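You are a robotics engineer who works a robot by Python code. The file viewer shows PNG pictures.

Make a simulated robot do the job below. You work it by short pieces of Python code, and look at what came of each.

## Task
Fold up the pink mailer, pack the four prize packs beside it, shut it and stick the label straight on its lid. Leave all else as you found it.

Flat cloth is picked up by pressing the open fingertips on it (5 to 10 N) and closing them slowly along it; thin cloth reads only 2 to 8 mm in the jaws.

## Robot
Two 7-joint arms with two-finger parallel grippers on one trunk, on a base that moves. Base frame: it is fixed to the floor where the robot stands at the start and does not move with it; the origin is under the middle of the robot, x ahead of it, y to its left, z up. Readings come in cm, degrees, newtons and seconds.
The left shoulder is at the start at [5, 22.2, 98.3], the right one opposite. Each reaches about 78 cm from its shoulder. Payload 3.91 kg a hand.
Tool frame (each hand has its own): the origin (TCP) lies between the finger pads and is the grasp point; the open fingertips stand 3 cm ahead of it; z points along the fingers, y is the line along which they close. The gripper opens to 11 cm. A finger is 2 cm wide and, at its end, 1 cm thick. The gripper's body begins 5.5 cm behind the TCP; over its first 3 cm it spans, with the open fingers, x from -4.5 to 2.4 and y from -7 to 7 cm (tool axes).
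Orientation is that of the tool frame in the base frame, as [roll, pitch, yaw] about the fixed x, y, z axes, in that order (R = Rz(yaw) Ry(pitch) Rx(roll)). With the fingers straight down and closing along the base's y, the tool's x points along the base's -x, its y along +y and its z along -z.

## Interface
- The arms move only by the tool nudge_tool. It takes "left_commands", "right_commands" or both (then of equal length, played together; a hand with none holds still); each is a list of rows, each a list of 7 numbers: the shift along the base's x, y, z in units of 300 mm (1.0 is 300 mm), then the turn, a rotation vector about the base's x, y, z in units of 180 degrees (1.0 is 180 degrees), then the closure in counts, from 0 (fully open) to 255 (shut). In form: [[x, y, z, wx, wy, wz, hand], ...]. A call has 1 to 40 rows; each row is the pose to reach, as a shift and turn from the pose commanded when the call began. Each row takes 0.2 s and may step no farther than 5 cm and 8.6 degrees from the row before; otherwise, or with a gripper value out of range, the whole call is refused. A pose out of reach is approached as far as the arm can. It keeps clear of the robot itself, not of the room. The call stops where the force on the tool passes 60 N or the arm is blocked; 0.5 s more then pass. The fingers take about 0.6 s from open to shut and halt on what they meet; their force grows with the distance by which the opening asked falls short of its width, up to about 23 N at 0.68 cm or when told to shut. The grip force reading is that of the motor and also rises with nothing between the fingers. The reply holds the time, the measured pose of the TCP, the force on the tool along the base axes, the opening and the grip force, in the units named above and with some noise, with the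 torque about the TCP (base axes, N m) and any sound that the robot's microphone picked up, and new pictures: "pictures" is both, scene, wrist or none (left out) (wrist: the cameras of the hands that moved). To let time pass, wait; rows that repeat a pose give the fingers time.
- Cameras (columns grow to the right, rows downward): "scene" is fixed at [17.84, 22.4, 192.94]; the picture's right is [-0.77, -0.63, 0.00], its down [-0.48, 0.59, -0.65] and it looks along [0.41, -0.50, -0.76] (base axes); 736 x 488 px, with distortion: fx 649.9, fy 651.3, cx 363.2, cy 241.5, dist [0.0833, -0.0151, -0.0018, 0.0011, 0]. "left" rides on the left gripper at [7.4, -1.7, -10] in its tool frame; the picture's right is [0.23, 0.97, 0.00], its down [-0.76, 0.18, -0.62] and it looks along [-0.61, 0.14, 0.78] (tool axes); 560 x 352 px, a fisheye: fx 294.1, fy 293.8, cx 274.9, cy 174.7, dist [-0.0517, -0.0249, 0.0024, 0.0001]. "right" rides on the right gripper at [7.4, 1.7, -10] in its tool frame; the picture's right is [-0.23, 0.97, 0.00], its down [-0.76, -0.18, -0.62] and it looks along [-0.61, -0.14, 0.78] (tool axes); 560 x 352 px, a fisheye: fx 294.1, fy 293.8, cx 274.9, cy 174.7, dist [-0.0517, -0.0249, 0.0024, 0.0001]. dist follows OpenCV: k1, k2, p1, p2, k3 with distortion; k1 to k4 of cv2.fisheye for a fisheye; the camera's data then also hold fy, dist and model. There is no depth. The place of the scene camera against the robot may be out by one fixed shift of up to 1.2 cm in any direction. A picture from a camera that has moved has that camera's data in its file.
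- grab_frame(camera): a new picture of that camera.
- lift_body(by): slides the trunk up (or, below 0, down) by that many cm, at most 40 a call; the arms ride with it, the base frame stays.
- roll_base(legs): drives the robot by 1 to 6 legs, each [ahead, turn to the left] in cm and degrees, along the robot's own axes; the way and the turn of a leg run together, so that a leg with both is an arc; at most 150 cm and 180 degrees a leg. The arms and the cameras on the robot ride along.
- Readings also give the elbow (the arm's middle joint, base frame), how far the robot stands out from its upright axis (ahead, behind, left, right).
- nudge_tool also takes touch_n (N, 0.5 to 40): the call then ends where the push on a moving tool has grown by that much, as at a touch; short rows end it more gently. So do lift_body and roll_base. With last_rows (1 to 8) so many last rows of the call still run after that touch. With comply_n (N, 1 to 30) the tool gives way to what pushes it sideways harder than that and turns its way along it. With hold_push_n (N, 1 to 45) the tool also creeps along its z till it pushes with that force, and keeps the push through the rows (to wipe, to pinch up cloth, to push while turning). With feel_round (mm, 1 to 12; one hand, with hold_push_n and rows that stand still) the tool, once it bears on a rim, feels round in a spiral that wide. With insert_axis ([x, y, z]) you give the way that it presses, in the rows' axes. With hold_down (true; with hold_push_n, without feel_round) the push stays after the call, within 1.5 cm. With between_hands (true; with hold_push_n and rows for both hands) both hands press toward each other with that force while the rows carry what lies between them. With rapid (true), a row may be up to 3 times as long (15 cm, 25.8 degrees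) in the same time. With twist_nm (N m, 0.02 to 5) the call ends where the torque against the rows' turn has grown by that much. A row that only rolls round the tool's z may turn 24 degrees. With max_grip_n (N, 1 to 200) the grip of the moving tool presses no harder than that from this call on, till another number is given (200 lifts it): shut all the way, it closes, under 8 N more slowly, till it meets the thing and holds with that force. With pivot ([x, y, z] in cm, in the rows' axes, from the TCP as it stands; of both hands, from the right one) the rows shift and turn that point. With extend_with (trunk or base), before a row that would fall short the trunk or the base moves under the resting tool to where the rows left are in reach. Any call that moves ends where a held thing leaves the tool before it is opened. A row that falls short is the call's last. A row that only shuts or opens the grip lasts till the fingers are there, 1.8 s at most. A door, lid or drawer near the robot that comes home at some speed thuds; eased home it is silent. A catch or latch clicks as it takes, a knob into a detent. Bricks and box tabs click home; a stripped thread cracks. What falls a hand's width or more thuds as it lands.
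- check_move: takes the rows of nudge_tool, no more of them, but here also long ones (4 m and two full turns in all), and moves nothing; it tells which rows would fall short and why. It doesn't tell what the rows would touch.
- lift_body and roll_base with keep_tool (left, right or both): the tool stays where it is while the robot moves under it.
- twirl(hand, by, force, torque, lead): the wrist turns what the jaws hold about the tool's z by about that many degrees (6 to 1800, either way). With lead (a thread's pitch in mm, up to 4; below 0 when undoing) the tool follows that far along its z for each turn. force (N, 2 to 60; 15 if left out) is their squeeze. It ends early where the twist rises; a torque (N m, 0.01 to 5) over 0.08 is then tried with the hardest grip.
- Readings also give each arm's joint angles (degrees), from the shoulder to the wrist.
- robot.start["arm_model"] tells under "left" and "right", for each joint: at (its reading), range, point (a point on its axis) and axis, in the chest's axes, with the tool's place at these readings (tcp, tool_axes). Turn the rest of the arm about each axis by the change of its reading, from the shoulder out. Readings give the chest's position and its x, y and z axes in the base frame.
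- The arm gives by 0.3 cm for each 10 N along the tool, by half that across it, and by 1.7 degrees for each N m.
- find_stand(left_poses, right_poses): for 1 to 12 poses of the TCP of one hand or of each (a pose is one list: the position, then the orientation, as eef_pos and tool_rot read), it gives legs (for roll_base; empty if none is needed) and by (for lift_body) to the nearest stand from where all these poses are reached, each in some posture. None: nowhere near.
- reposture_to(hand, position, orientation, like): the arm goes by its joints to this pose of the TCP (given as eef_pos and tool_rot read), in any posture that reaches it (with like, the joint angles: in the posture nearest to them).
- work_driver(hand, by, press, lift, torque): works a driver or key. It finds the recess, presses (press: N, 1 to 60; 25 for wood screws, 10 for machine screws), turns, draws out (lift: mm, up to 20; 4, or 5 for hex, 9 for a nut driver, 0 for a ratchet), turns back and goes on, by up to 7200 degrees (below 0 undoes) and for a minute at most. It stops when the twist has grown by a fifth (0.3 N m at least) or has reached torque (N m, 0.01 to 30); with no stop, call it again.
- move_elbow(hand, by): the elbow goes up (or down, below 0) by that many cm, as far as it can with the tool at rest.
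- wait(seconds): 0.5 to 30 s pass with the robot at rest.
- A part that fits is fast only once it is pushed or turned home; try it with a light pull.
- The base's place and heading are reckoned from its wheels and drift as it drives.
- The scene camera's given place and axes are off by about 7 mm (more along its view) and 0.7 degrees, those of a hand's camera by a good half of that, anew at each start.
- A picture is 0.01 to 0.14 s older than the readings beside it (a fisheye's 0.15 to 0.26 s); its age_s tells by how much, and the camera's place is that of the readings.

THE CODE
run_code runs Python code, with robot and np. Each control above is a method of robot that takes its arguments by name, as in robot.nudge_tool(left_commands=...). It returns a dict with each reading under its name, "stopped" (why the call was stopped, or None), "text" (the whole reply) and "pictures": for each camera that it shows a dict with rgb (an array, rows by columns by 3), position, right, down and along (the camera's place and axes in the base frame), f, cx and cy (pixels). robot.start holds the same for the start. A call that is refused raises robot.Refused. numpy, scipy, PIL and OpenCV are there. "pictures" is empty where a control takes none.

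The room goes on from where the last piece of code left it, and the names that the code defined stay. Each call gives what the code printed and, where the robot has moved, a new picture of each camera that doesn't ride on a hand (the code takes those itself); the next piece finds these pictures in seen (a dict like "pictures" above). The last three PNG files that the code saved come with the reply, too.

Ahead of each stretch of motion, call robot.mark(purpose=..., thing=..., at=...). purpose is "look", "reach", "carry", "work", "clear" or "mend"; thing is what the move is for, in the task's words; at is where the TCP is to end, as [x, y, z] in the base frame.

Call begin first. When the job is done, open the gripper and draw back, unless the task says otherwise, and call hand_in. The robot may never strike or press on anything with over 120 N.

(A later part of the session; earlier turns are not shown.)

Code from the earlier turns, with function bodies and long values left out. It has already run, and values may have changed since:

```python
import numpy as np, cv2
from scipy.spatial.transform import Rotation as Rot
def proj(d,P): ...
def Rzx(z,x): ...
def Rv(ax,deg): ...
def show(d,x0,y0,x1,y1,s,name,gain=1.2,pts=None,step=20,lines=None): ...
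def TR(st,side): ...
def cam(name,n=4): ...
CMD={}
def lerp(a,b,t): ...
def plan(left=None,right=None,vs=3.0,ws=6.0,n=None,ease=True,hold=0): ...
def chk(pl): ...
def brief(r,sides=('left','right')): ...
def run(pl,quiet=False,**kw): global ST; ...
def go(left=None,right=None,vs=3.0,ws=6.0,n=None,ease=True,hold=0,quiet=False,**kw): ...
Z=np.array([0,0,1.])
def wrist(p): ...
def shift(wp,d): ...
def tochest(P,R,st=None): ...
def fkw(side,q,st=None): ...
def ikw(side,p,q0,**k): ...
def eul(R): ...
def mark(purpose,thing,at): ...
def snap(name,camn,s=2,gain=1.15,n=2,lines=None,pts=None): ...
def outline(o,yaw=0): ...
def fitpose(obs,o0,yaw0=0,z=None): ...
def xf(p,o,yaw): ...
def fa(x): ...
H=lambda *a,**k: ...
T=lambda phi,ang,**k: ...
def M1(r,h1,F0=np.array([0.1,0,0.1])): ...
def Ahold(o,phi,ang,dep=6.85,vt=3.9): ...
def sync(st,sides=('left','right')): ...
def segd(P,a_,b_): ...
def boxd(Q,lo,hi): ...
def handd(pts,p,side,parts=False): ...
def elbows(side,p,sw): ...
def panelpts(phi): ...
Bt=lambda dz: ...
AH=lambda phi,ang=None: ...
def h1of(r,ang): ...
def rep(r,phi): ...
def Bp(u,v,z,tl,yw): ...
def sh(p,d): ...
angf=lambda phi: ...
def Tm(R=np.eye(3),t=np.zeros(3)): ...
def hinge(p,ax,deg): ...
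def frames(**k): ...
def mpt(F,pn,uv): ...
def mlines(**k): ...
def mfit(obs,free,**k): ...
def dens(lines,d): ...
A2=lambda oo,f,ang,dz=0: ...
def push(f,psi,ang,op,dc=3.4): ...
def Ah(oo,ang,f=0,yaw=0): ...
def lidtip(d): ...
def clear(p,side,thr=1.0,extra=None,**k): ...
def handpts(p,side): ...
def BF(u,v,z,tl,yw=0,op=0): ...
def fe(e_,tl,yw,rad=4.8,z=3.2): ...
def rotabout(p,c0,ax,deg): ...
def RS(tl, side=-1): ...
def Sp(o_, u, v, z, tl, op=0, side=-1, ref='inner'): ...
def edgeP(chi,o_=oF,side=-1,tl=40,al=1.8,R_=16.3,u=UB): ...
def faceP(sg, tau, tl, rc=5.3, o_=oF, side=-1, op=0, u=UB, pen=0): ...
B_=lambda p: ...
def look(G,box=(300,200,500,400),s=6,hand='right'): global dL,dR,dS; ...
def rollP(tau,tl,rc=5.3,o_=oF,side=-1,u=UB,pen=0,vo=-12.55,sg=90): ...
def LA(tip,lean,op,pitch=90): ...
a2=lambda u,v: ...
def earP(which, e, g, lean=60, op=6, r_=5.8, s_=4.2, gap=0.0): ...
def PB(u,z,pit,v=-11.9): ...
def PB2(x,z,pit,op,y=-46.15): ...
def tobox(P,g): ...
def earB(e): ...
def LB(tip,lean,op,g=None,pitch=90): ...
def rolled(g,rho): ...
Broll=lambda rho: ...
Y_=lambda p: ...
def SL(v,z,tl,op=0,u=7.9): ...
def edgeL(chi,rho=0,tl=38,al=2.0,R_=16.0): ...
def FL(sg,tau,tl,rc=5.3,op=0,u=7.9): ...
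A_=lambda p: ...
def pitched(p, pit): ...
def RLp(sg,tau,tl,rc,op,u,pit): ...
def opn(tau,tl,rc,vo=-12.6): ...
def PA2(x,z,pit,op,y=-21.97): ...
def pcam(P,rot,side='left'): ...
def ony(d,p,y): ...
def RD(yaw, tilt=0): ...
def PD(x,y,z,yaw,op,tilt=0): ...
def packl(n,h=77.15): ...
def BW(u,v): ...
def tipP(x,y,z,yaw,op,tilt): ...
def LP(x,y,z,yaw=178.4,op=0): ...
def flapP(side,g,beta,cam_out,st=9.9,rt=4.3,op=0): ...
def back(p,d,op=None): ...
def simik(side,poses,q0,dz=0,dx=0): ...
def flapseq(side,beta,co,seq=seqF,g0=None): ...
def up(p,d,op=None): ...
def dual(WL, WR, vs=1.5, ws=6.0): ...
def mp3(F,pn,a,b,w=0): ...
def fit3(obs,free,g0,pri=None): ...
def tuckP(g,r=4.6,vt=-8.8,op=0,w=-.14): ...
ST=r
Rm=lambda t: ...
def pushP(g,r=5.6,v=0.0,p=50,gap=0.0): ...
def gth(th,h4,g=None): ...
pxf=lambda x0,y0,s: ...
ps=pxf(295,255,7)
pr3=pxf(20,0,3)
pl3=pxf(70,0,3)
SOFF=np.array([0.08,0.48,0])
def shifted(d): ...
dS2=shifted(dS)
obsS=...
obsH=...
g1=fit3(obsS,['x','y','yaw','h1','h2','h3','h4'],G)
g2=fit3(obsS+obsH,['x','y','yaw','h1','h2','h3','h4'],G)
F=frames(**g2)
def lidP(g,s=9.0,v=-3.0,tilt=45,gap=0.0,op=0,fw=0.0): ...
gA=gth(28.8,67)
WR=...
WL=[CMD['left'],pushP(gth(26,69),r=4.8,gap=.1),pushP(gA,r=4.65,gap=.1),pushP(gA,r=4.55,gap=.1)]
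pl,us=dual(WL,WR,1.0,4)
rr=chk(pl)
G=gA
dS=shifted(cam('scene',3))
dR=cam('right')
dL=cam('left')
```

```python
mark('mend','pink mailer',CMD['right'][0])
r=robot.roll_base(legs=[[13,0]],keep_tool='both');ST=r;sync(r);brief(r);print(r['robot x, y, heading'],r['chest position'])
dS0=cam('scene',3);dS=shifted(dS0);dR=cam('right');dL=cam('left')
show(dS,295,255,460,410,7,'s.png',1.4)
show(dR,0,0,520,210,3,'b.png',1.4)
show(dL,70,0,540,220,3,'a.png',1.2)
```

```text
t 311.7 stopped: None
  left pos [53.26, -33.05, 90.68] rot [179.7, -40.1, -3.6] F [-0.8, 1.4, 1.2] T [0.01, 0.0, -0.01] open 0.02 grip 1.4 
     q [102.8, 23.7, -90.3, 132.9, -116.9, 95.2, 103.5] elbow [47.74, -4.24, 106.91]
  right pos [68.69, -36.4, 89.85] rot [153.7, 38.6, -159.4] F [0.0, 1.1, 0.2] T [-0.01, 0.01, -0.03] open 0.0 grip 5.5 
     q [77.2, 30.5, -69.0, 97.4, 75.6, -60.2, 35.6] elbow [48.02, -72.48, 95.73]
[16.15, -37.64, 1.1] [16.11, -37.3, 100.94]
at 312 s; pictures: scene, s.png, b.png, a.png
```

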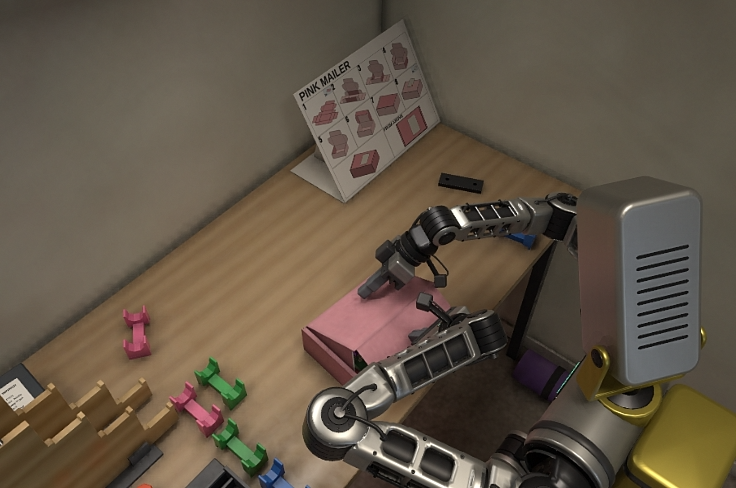

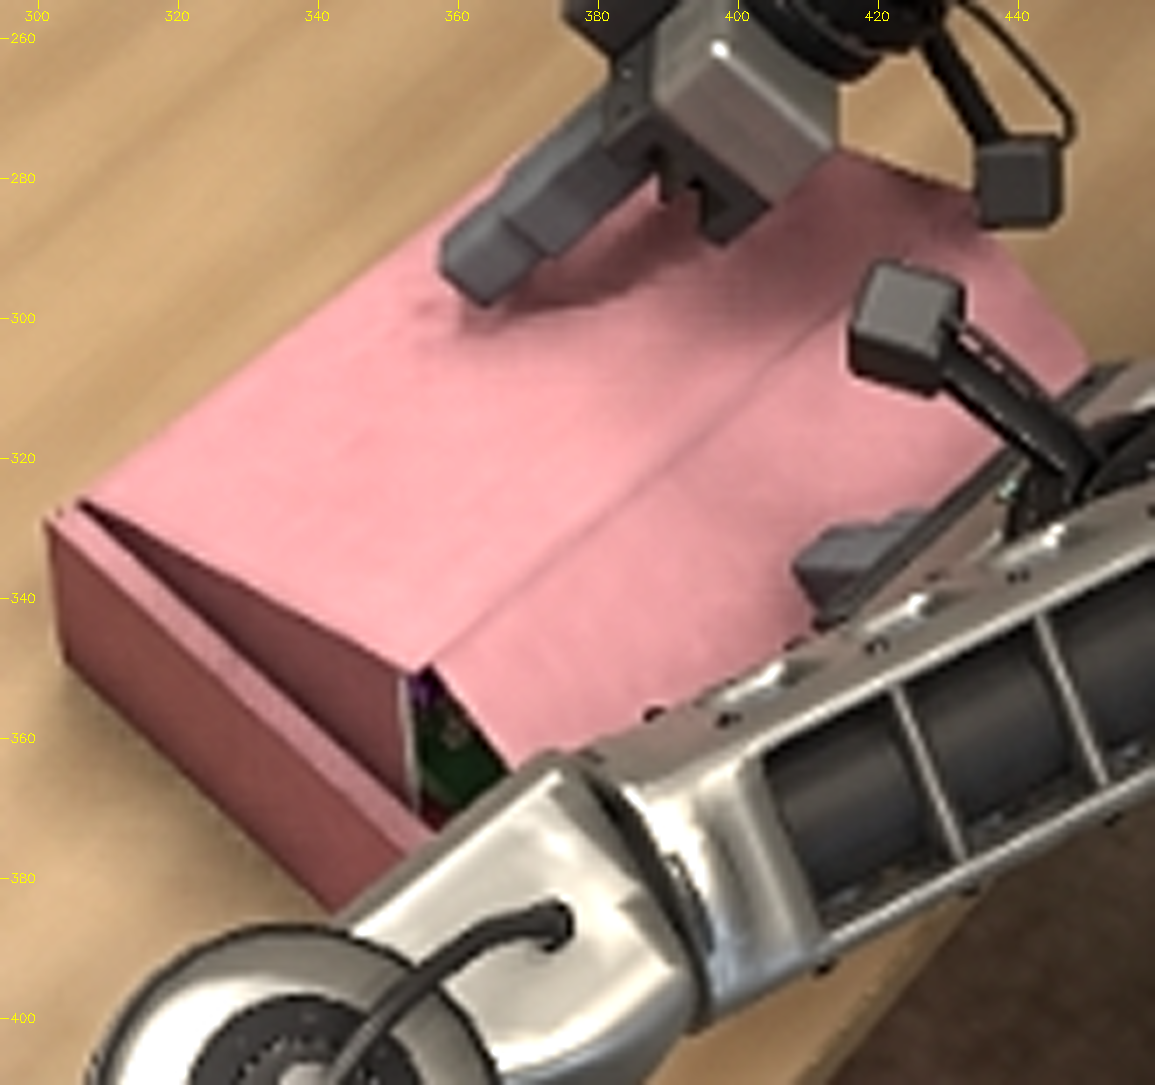

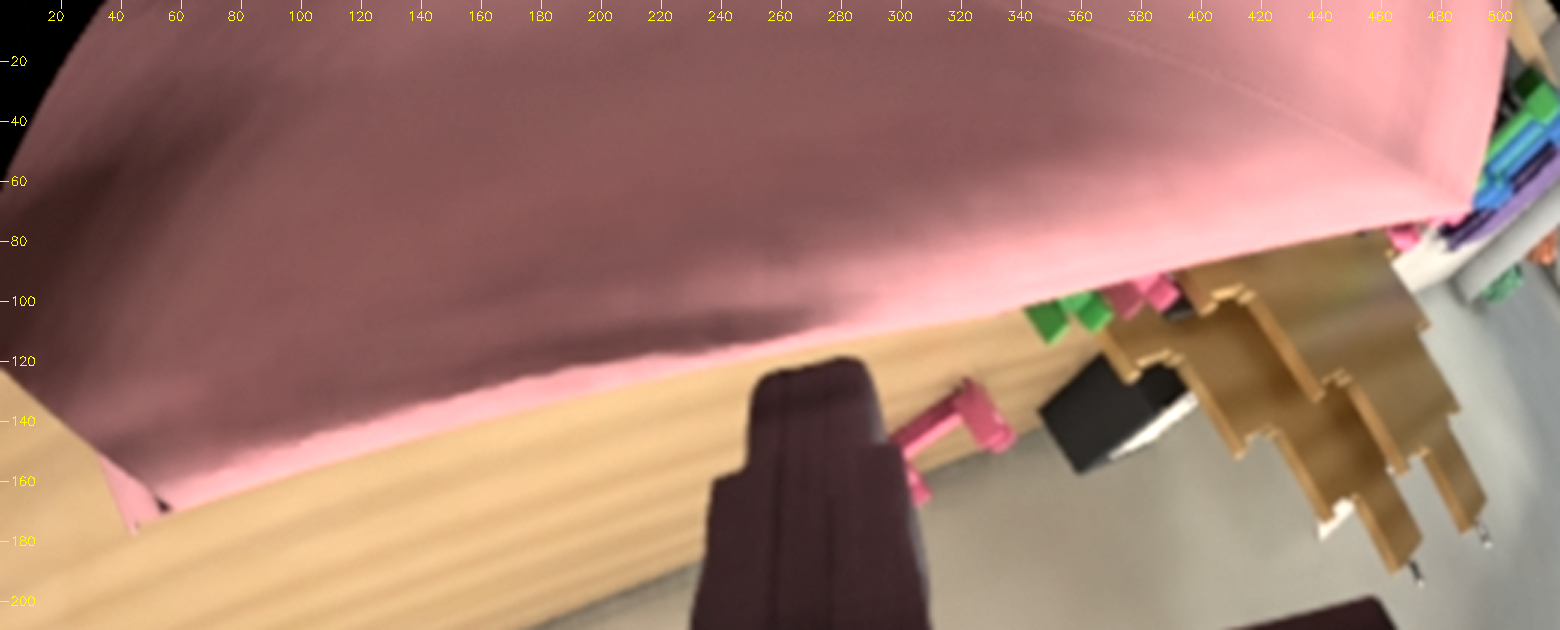

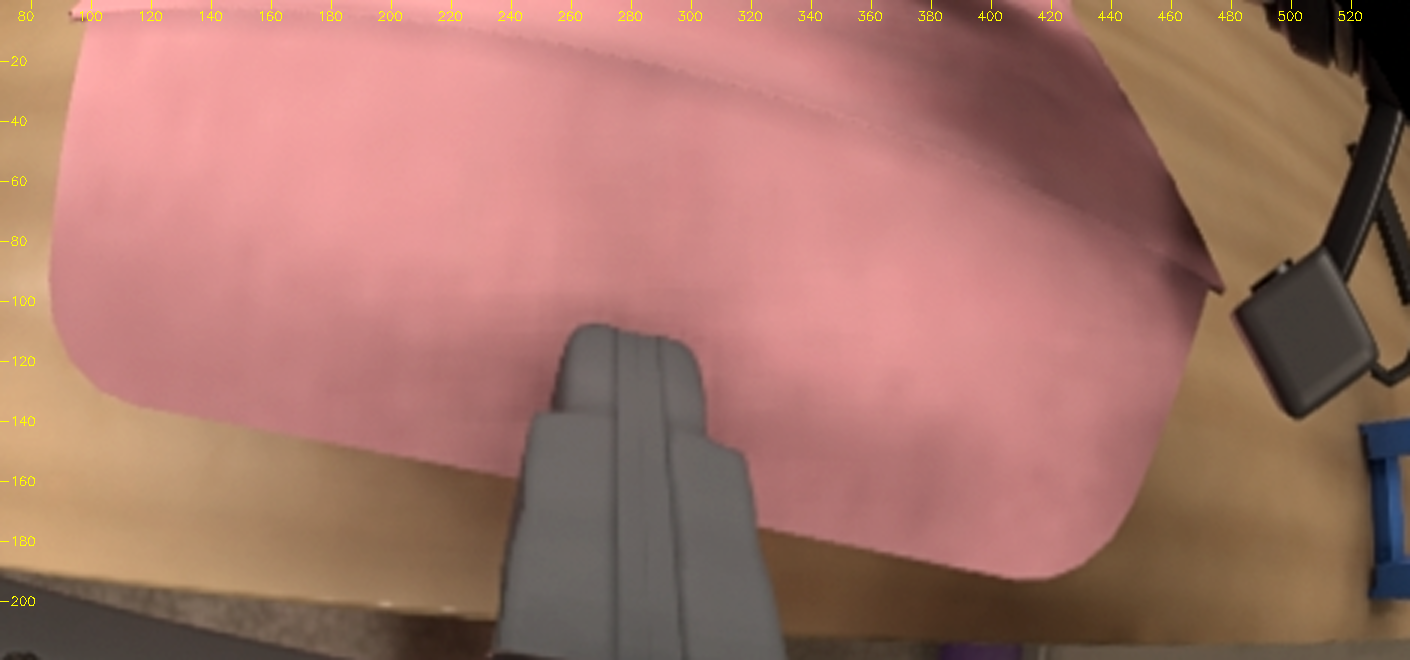

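```python
pr3=pxf(0,0,3)
obsS=[(dS,'base',(16.1,12.55,7.85),ps(45,521)),(dS,'base',(16.1,12.55,-.2),ps(65,660)),(dS,'lid',(23.9,11.4,-.28),ps(81,499)),(dS,'lid',(39.3,11.4,-.2),ps(416,673))]
obsH=[(dR,'lid',(39.3,11.4,-.2),pr3(1472,208)),(dR,'lid',(23.9,-11.4,-.28),pr3(170,510)),(dR,'base',(16.1,-12.55,7.85),pr3(133,533)),
(dL,'lid',(39.3,-11.4,-.14),pl3(1223,292)),(dL,'lid',(39.3,11.4,-.14),pl3(72,17)),(dL,'tuck',(46.1,10.25,-.28),pl3(78,368)),(dL,'tuck',(46.1,-10.25,-.28),pl3(1098,552))]
g1=fit3(obsS+obsH,['x','y','yaw','h2','h3','h4'],G,{'h2':.3})
g2=fit3(obsH,['x','y','yaw','h2','h3','h4'],G,{'h2':.3})
for g in(g1,g2):
    F=frames(**g);print('theta',round(180-g['h2']-g['h3'],1),mp3(F,'lid',23.9,0).round(2),mp3(F,'lid',39.3,0).round(2),mp3(F,'tuck',46.55,0).round(2),mp3(F,'front',-7.6,0).round(2))
    P,R=TR(ST,'left')
    for e in(.9,-.9): print((np.linalg.inv(F['tuck'])@np.r_[P+3*R[:,2]+e*R[:,0],1])[:3].round(2))
def pinP(g,th,gap=0.0,op=6.5,s0=-0.3,v=-0.5,tilt=42,rot=10):
    # open jaws on the lid's plane at angle th; the back finger's outer edge at s0 from the hinge
    T_=frames(**gth(th,90,g))['lid'];n=-T_[:3,2];es=T_[:3,0];ev=T_[:3,1];t=np.radians(tilt);a=np.radians(rot)
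    ev2=np.cos(a)*ev-np.sin(a)*es;es2=np.cos(a)*es+np.sin(a)*ev
    z=np.cos(t)*ev2-np.sin(t)*n;x=-np.sin(t)*ev2-np.cos(t)*n
    c=(T_@np.array([23.9+s0,v,-.28,1]))[:3]+es2*(op/2+1.0)
    return (c+n*(gap-.15)-0.9*x-3*z,Rzx(z,x),op)
for th in(31,20,0):
    b=pinP(g1,th);q,e,a_,el=simik('right',[b],ST['right_joint angles'])[0];print(th,b[0].round(1),b[1][:,2].round(2),q.round(0),round(e,2),clear(b,'right',1.8,**gth(th,90,g1)))
```

```text
{'x': 58.24, 'y': -33.66, 'yaw': -3.93, 'h2': 93.77, 'h3': 61.46, 'h4': 57.53} res cm [-0.11, -0.09, -0.13, 0.26, -0.03, -0.02, 0.11, 0.09, 0.17, -0.0, -0.1, 0.44, -0.25, 0.35, 0.29, -0.18, -0.16, -0.13, -0.03, 0.04, -0.34, 0.24, 0.0, -0.0, -0.0, -0.06, 0.0, -0.0]
{'x': 58.26, 'y': -33.61, 'yaw': -3.73, 'h2': 93.82, 'h3': 61.52, 'h4': 57.3} res cm [0.18, -0.05, -0.01, 0.44, -0.15, 0.35, 0.24, -0.22, -0.21, -0.07, -0.06, 0.09, -0.37, 0.21, 0.0, 0.0, 0.0, -0.04, 0.0, -0.0]
theta 24.8 [ 73.79 -34.72  84.08] [ 59.84 -33.77  90.54] [ 53.76 -33.35  86.61] [ 57.83 -33.63  83.98]
[43.51  0.26 -0.84]
[45.29  0.25 -0.61]
theta 24.7 [ 73.81 -34.63  84.08] [ 59.84 -33.72  90.51] [ 53.75 -33.32  86.6 ] [ 57.85 -33.59  83.98]
[43.49  0.23 -0.85]
[45.27  0.22 -0.62]
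31 [ 71.6 -35.9  88.6] [-0.18  0.75 -0.64] [ 75.  12. -54.  53. 104. -86. -25.] 0.02 ['f-1-back:0.2', 'f1-lid:0.2', 'f-1-lid:0.2']
20 [ 70.7 -35.9  88.1] [-0.06  0.74 -0.67] [ 72.  18. -57.  67. 100. -77. -25.] 0.01 ['f-1-back:0.2', 'f1-lid:0.2', 'f-1-lid:0.2']
0 [ 69.5 -35.8  86.9] [ 0.18  0.72 -0.67] [ 71.  27. -64.  86.  90. -61. -25.] 0.01 ['f-1-back:0.2', 'f1-lid:0.2', 'f-1-lid:0.2']
at 312 s; pictures: none, as the robot has not moved
```

```python
G.update({k_:g1[k_] for k_ in('x','y','yaw','h2','h3','h4')})
Pn=pinP(G,31)
R0=CMD['right'];m_=lerp(R0,up(Pn,1.5),.5)
pl=plan(right=[(m_[0]+[0,0,1.0],m_[1],3.5),up(Pn,1.3),up(Pn,0.7)],vs=1.2,ws=4.5)
bad=[(i,clear(b,'right',.4,**G)) for i,b in enumerate(pl['right']) if clear(b,'right',.4,**G)];print(len(pl['right']),bad)
rr=chk(pl);assert 'every row' in rr['text'] and not bad
mark('mend','hinge of the pink mailer',Pn[0])
r=run(pl,quiet=True)
r=go(right=[up(Pn,-0.9)],vs=0.2,ease=False,touch_n=9)
print('depth',(CMD['right'][0]-Pn[0]).round(2))
dS=shifted(cam('scene',3));dR=cam('right');dL=cam('left')
show(dS,290,230,500,440,5,'s.png',1.3,lines=dens(mlines(**G),dS))
show(dR,0,0,560,352,2,'b.png',1.4,step=40,lines=dens(mlines(**G),dR))
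```

```text
9 []
every row is in reach
t 316.6 stopped: stopped in row 9 (right hand): the force on the tool changed by as much as was asked; the commanded pose now lies on the row's line, as far along as the tool got
  left pos [53.23, -33.05, 90.71] rot [179.7, -40.1, -3.6] F [0.1, 0.3, 1.6] T [-0.02, 0.0, -0.04] open 0.02 grip 0.6 
     q [102.8, 23.7, -90.3, 132.9, -116.9, 95.3, 103.5] elbow [47.79, -4.17, 107.15]
  right pos [71.44, -35.87, 88.44] rot [142.3, 36.1, -130.2] F [0.1, -0.7, 2.2] T [-0.02, -0.12, -0.02] open 6.52 grip 0.1 
     q [76.1, 14.3, -58.9, 54.1, 108.5, -82.8, -25.9] elbow [50.67, -64.43, 95.19]
  >> right joints allow a turn about the tool's z of: [200.0, -140.0]
  >> stopped in row 9 (right hand): the force on the tool changed by as much as was asked; the commanded pose now lies on the row's line, as far along as the tool got
  err right [ 0.01 -0.03  0.06] [-0.  -0.2 -0. ]
depth [-0.14  0.1  -0.26]
at 317 s; pictures: scene, s.png, b.png
```

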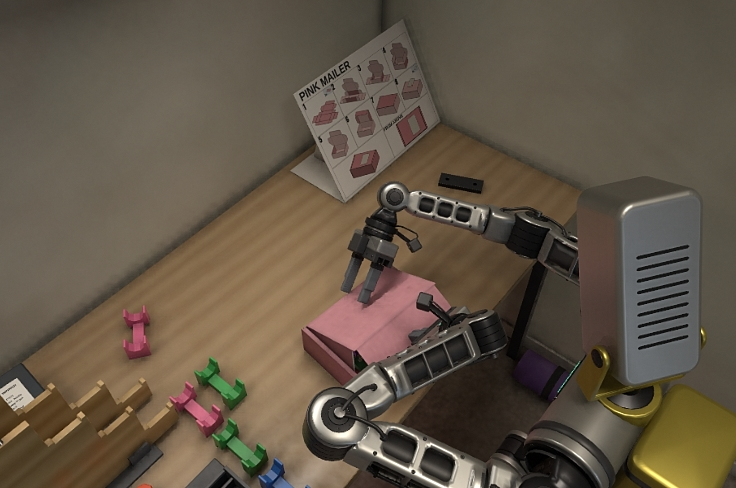

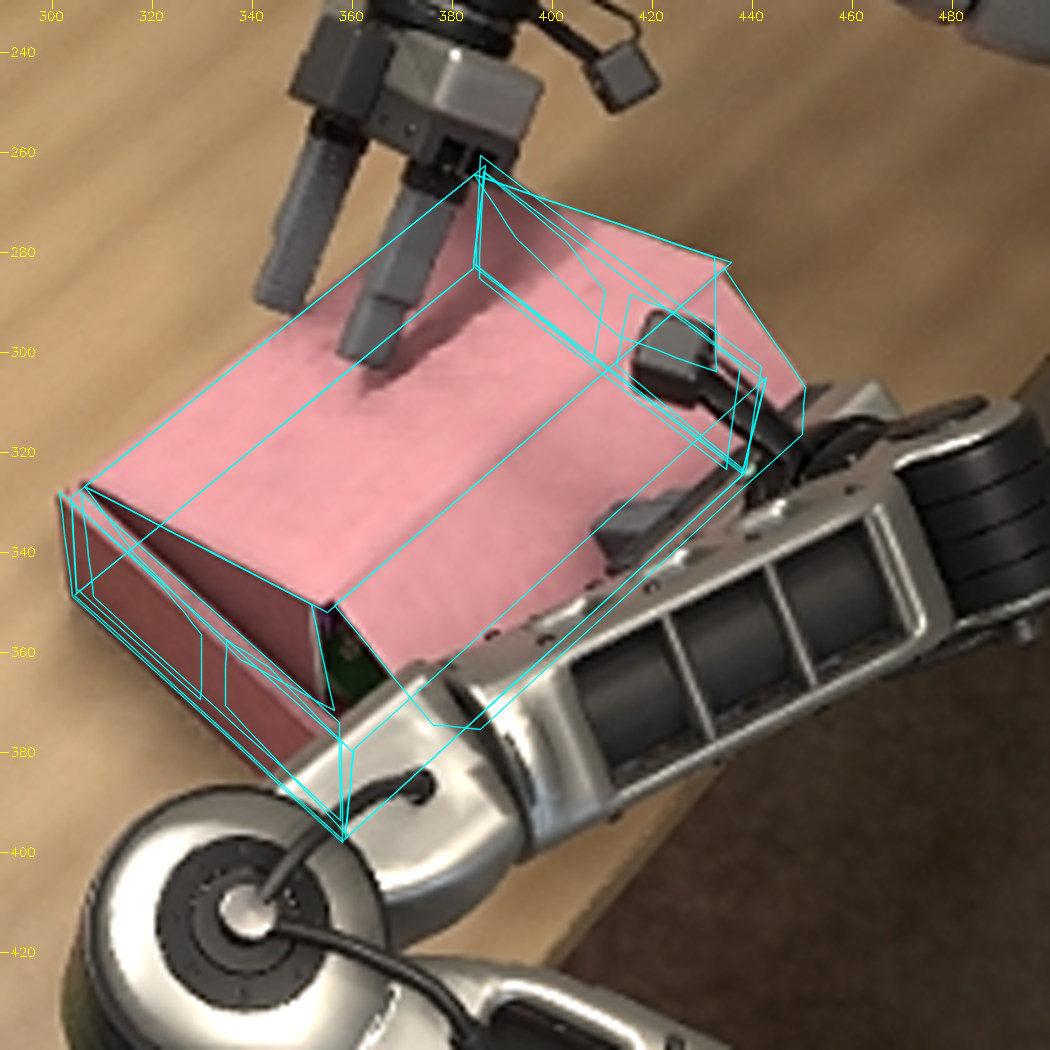

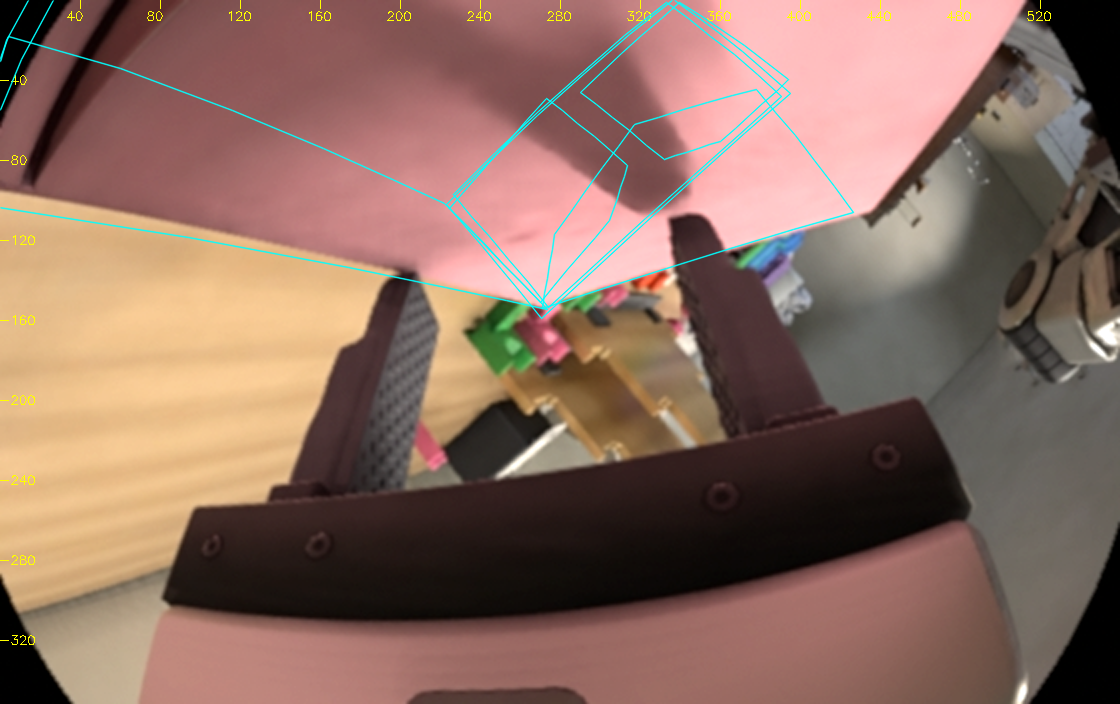

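```python
R0=CMD['right'];CMD['right']=(R0[0],R0[1],6.5);R0=CMD['right']
Rp=(R0[0]+[-0.12,0,-0.3],R0[1],6.5)
r=run({'right':[Rp,Rp,Rp]})
dR=cam('right');show(dR,160,90,300,190,7,'b.png',1.4)
dS=shifted(cam('scene',3));show(dS,320,260,400,320,10,'s.png',1.3)
```

```text
t 317.3 stopped: None
  left pos [53.22, -33.05, 90.72] rot [179.7, -40.1, -3.6] F [-0.5, -0.5, 2.0] T [-0.01, -0.03, -0.03] open 0.02 grip 1.0 
     q [102.8, 23.7, -90.3, 132.9, -116.9, 95.3, 103.5] elbow [48.09, -4.54, 107.29]
  right pos [71.52, -35.97, 88.58] rot [142.0, 35.9, -130.0] F [4.0, -0.7, 7.9] T [0.07, -0.36, -0.02] open 6.47 grip 0.0 
     q [76.1, 14.1, -58.8, 53.8, 108.6, -83.1, -26.1] elbow [50.59, -64.12, 94.84]
  >> right joints allow a turn about the tool's z of: [200.0, -140.0]
  err right [ 0.21 -0.13  0.5 ] [-0.   0.1  0.3]
at 317 s; pictures: scene, b.png, s.png
```

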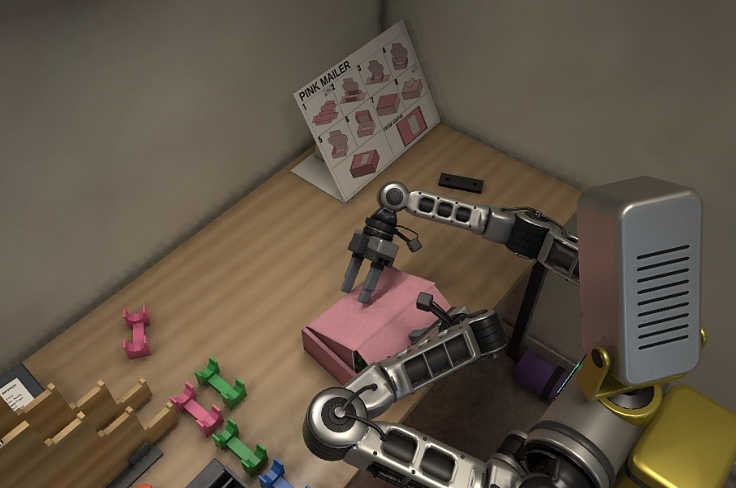

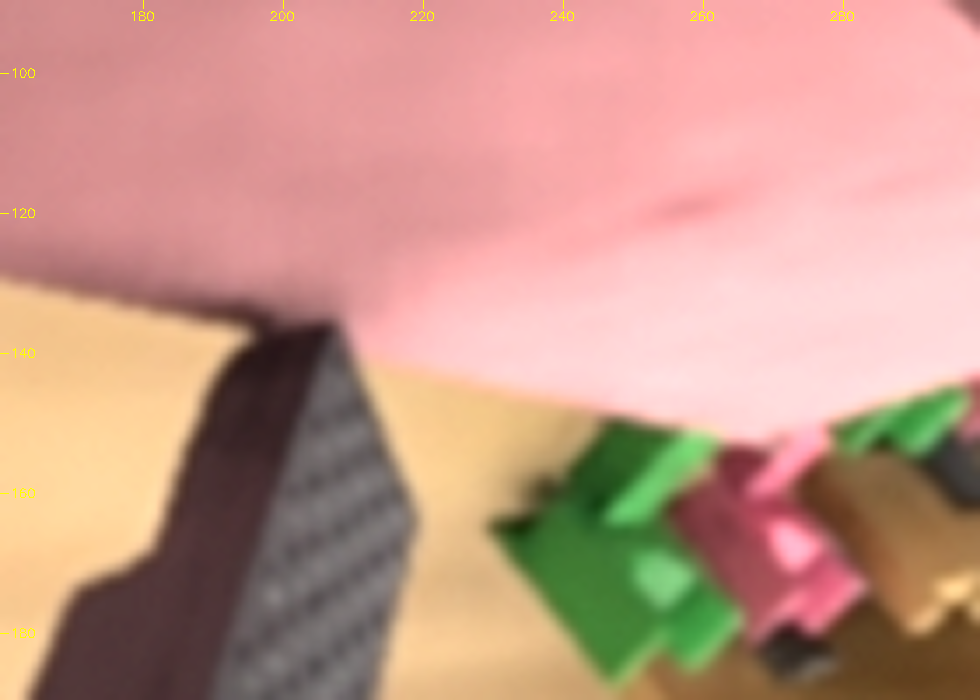

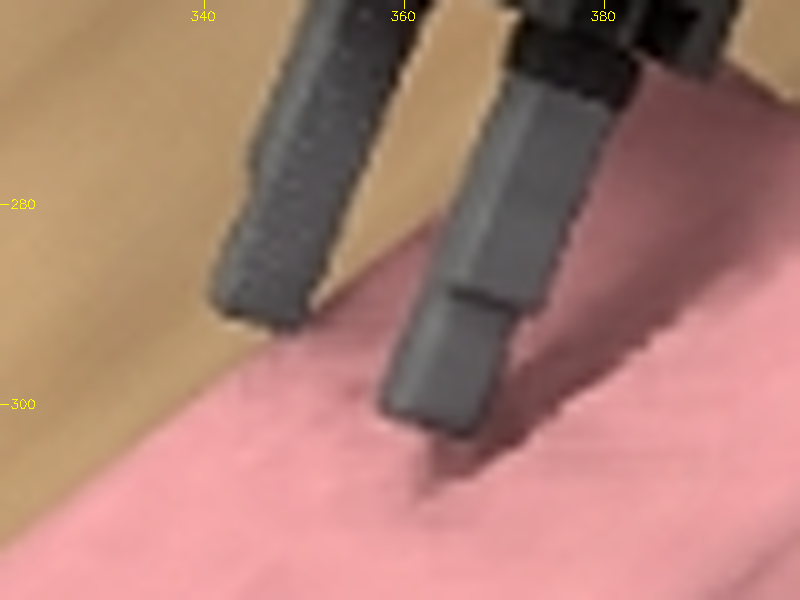

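```python
seqT=[(26,66,4.3),(27.3,76,4.3),(28.5,86,4.3),(29.4,96,4.3),(29.5,108,4.2)]
WL=[pushP(gth(t,h),r=r_,gap=.2) for t,h,r_ in seqT]
print([w[0].round(1).tolist() for w in WL])
mark('work','tuck flap of the pink mailer',WL[-1][0])
r=go(left=WL,vs=0.7,hold=1)
G=gth(29.5,108)
dS=shifted(cam('scene',3));dR=cam('right');dL=cam('left')
show(dS,290,230,500,440,5,'s.png',1.3,lines=dens(mlines(**G),dS))
show(dL,0,0,560,352,2,'a.png',1.3,step=40,lines=dens(mlines(**G),dL))
show(dR,0,0,560,352,2,'b.png',1.4,step=40,lines=dens(mlines(**G),dR))
```

```text
[[53.8, -33.3, 90.2], [54.3, -33.4, 90.0], [55.0, -33.4, 89.8], [55.7, -33.5, 89.6], [56.5, -33.5, 89.4]]
t 319.0 stopped: None
  left pos [56.23, -33.51, 89.64] rot [180.0, -39.7, -4.1] F [-5.0, -2.0, 1.6] T [0.01, 0.02, -0.05] open 0.02 grip 1.2 
     q [100.7, 24.1, -92.4, 127.3, -120.3, 91.3, 98.4] elbow [48.23, -3.97, 105.94]
  right pos [71.5, -35.98, 88.6] rot [142.0, 36.0, -129.9] F [4.5, 0.6, 8.1] T [0.11, -0.35, -0.05] open 6.48 grip 0.0 
     q [76.1, 14.2, -58.8, 53.9, 108.6, -83.1, -26.1] elbow [50.59, -64.12, 94.84]
  >> left joints allow a turn about the tool's z of: [290.0, -90.0]
  err left [-0.27  0.03  0.27] [ 0.   0.3 -0.2]
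at 319 s; pictures: scene, s.png, a.png, b.png
```

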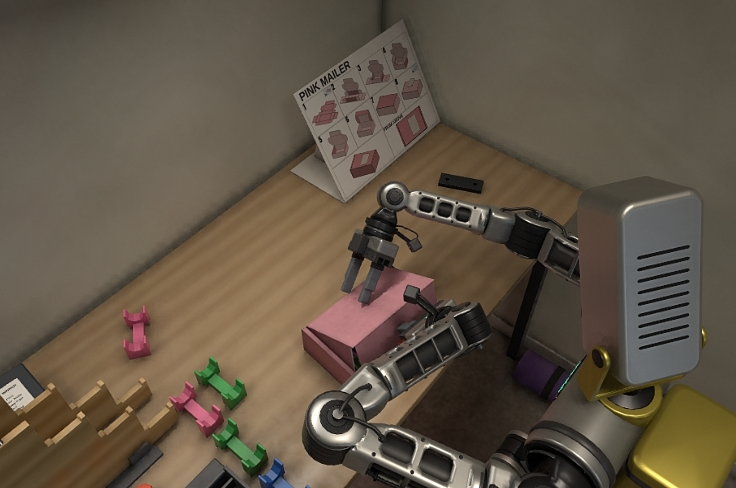

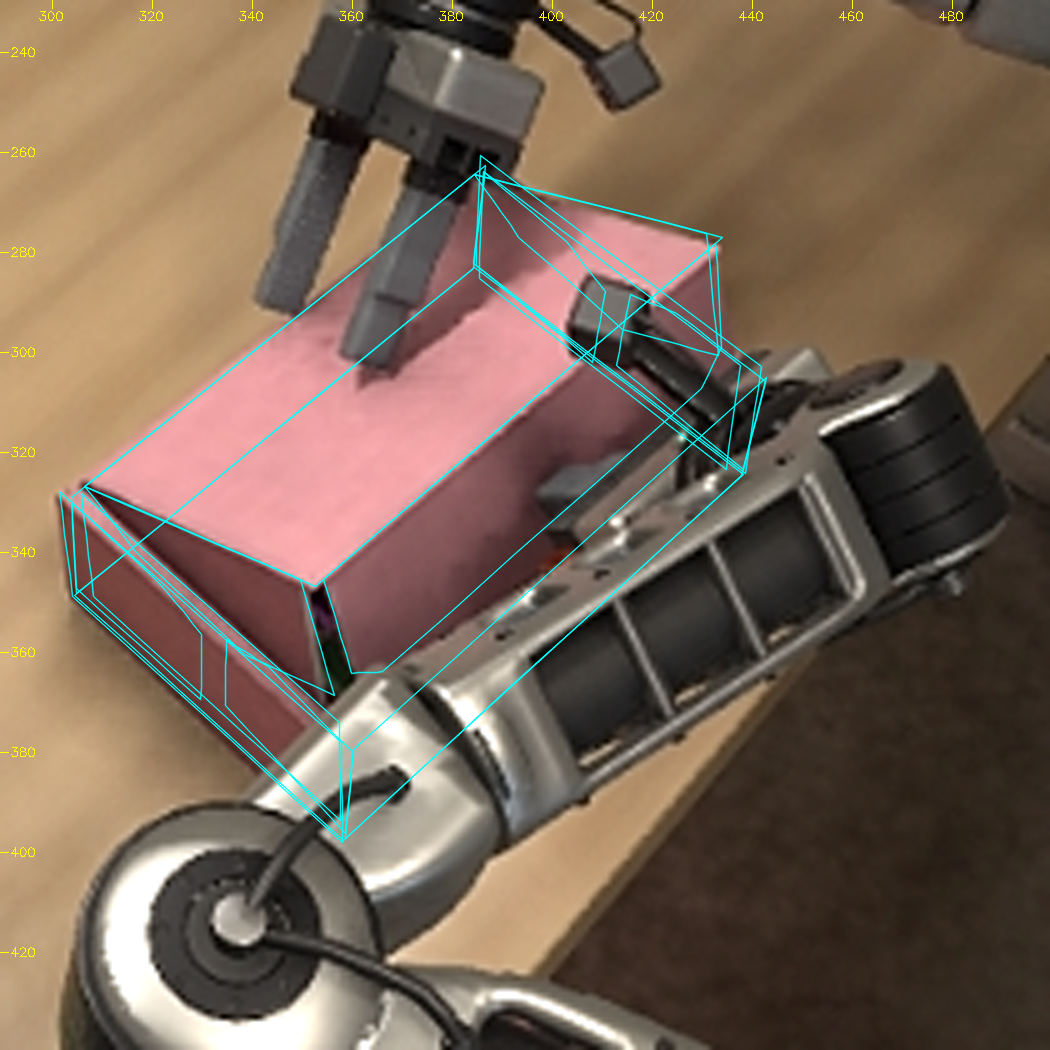

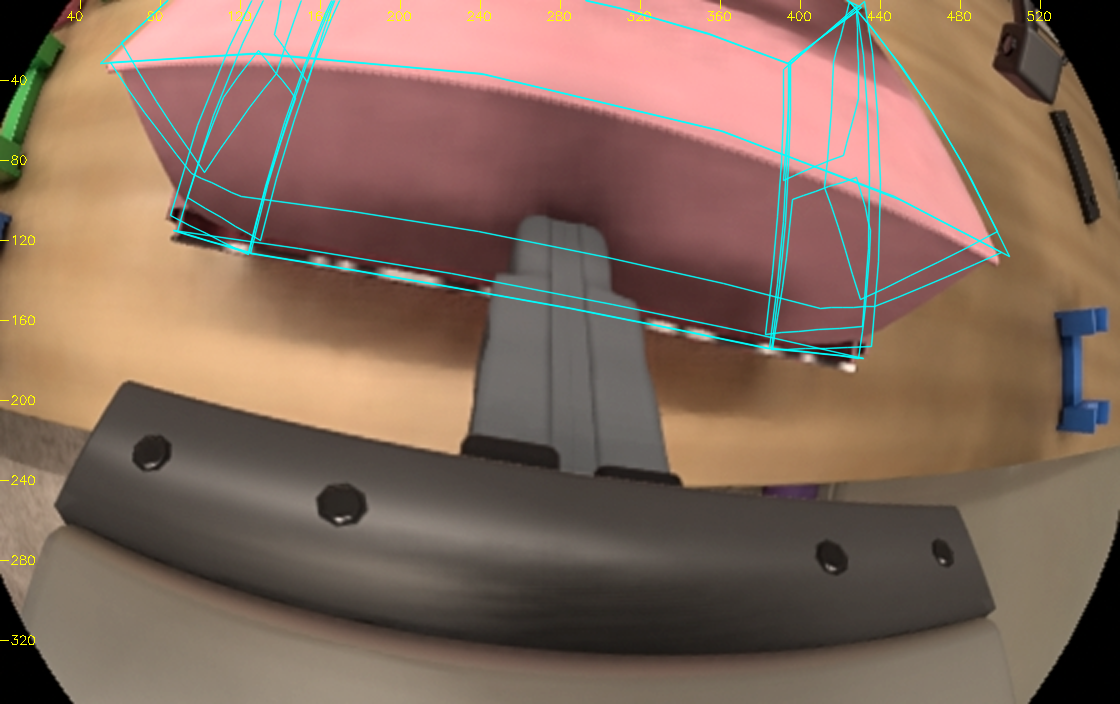

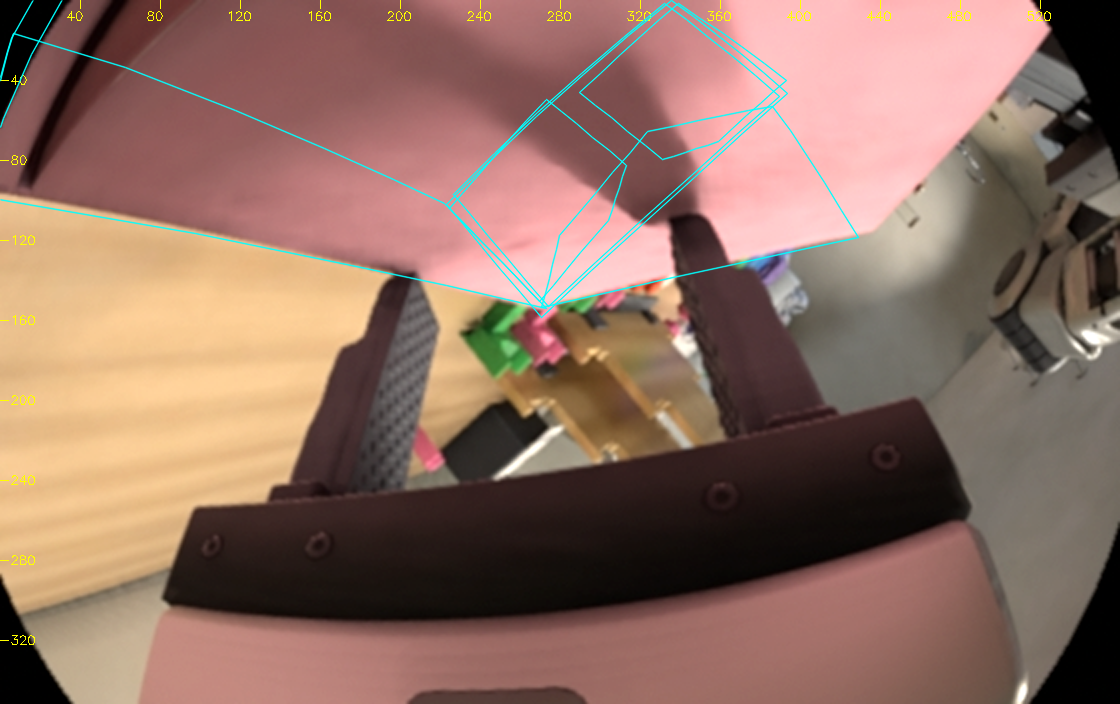

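```python
F=frames(**G)
ln=[[mp3(F,'tuck',46.55,v,-.28) for v in(-9,9)],[mp3(F,'front',-7.6,v,0) for v in(-12,12)]]
show(dL,70,70,270,170,7,'a.png',2.2)
show(dL,290,120,470,210,7,'b.png',2.2)
print(proj(dL,np.array([mp3(F,'tuck',46.55,v,-.28) for v in(8,4,-4,-8)])).round(1).tolist());print(proj(dL,np.array([mp3(F,'front',-7.6,v,-.14) for v in(9,4.5,-4.5,-9)])).round(1).tolist())
print(mp3(F,'tuck',46.55,0,-.28).round(2),mp3(F,'front',-7.6,0,0).round(2),dL['position'].round(1))
```

```text
[[138.3, 106.0], [201.3, 115.3], [335.8, 141.3], [392.1, 154.6]]
[[123.8, 122.3], [190.8, 132.9], [337.3, 160.3], [397.5, 173.1]]
[ 58.7  -33.69  84.62] [ 57.83 -33.63  83.98] [ 55.6 -32.  101. ]
at 319 s; pictures: a.png, b.png
```

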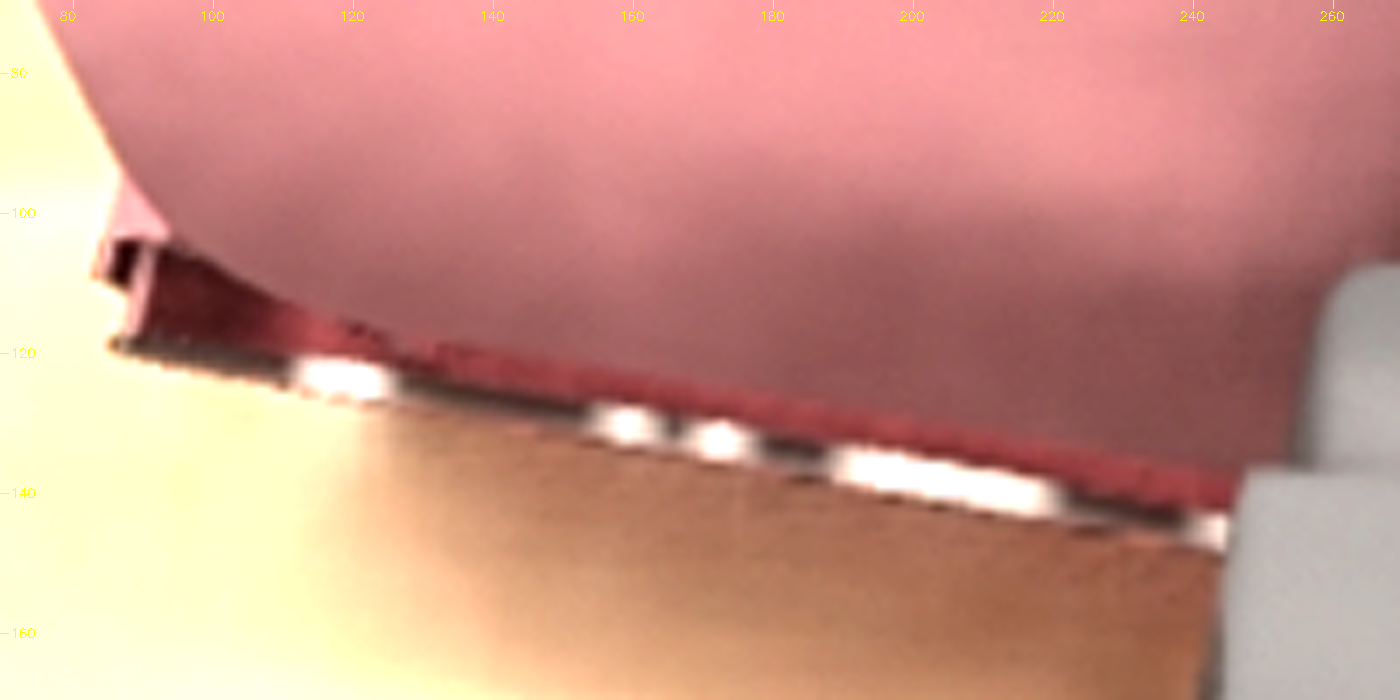

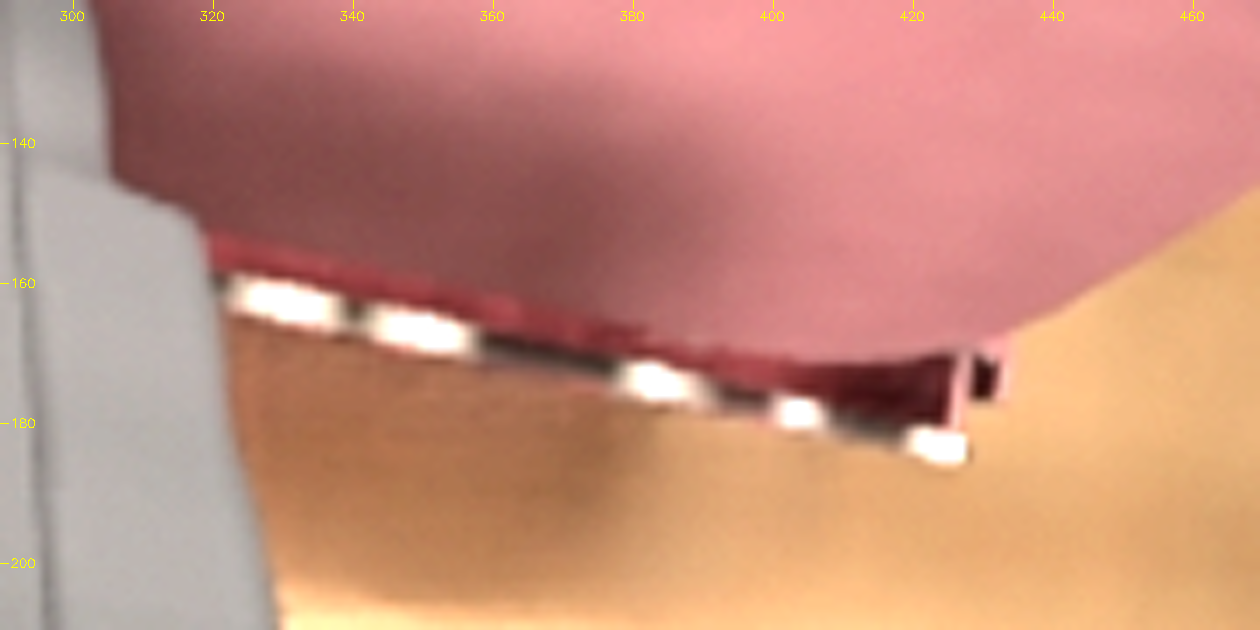

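```python
F=frames(**G);Hp=mp3(F,'lid',23.9,0);ax=F['lid'][:3,1]
Rp=CMD['right']
def rollH(p,a): Q=Rot.from_rotvec(-np.radians(a)*ax).as_matrix();return (Hp+Q@(p[0]-Hp),Q@p[1],p[2])
print((rollH(Pn,10)[0]-pinP(G,21)[0]).round(2))
seqT=[(29,110,4.2),(26.5,111,4.05),(23.5,110,3.8),(20.5,106,3.5)]
WL=[CMD['left']]+[pushP(gth(t,h),r=r_,gap=.2) for t,h,r_ in seqT]
WR=[Rp]+[rollH(Rp,31-t-0.6) for t,h,r_ in seqT]
pl,us=dual(WL,WR,0.6,2.2);print(len(us),[w[0].round(1).tolist() for w in WL])
mark('work','lid of the pink mailer',WR[-1][0])
r=run(pl)
G=gth(21,104)
dS=shifted(cam('scene',3));dR=cam('right');dL=cam('left')
show(dS,290,230,500,440,5,'s.png',1.3)
show(dL,0,0,560,352,2,'a.png',1.6,step=40)
show(dR,0,0,560,352,2,'b.png',1.4,step=40,lines=dens(mlines(**G),dR))
```

```text
[ 0. -0.  0.]
5 [[56.5, -33.5, 89.4], [56.6, -33.5, 89.2], [56.6, -33.5, 88.7], [56.4, -33.5, 88.2], [56.0, -33.5, 87.7]]
t 320.5 stopped: None
  left pos [55.81, -33.58, 87.71] rot [-179.9, -39.4, -4.1] F [-3.7, 1.1, -0.7] T [0.01, 0.1, -0.03] open 0.02 grip 1.1 
     q [98.7, 23.7, -94.4, 128.4, -123.2, 91.4, 100.5] elbow [48.08, -4.63, 104.93]
  right pos [70.82, -35.96, 88.16] rot [151.7, 41.1, -124.1] F [3.7, -0.1, 8.8] T [0.17, 0.12, -0.11] open 6.49 grip 0.1 
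     q [73.6, 18.7, -59.1, 65.7, 103.6, -76.3, -25.6] elbow [49.78, -66.7, 93.71]
  >> left joints allow a turn about the tool's z of: [320.0, -90.0]
  >> right joints allow a turn about the tool's z of: [200.0, -140.0]
  err left [-0.23 -0.08 -0.03] [ 0.1  0.6 -0.1]
  err right [ 0.16 -0.17  0.55] [0.2 0.8 0.2]
at 320 s; pictures: scene, s.png, a.png, b.png
```

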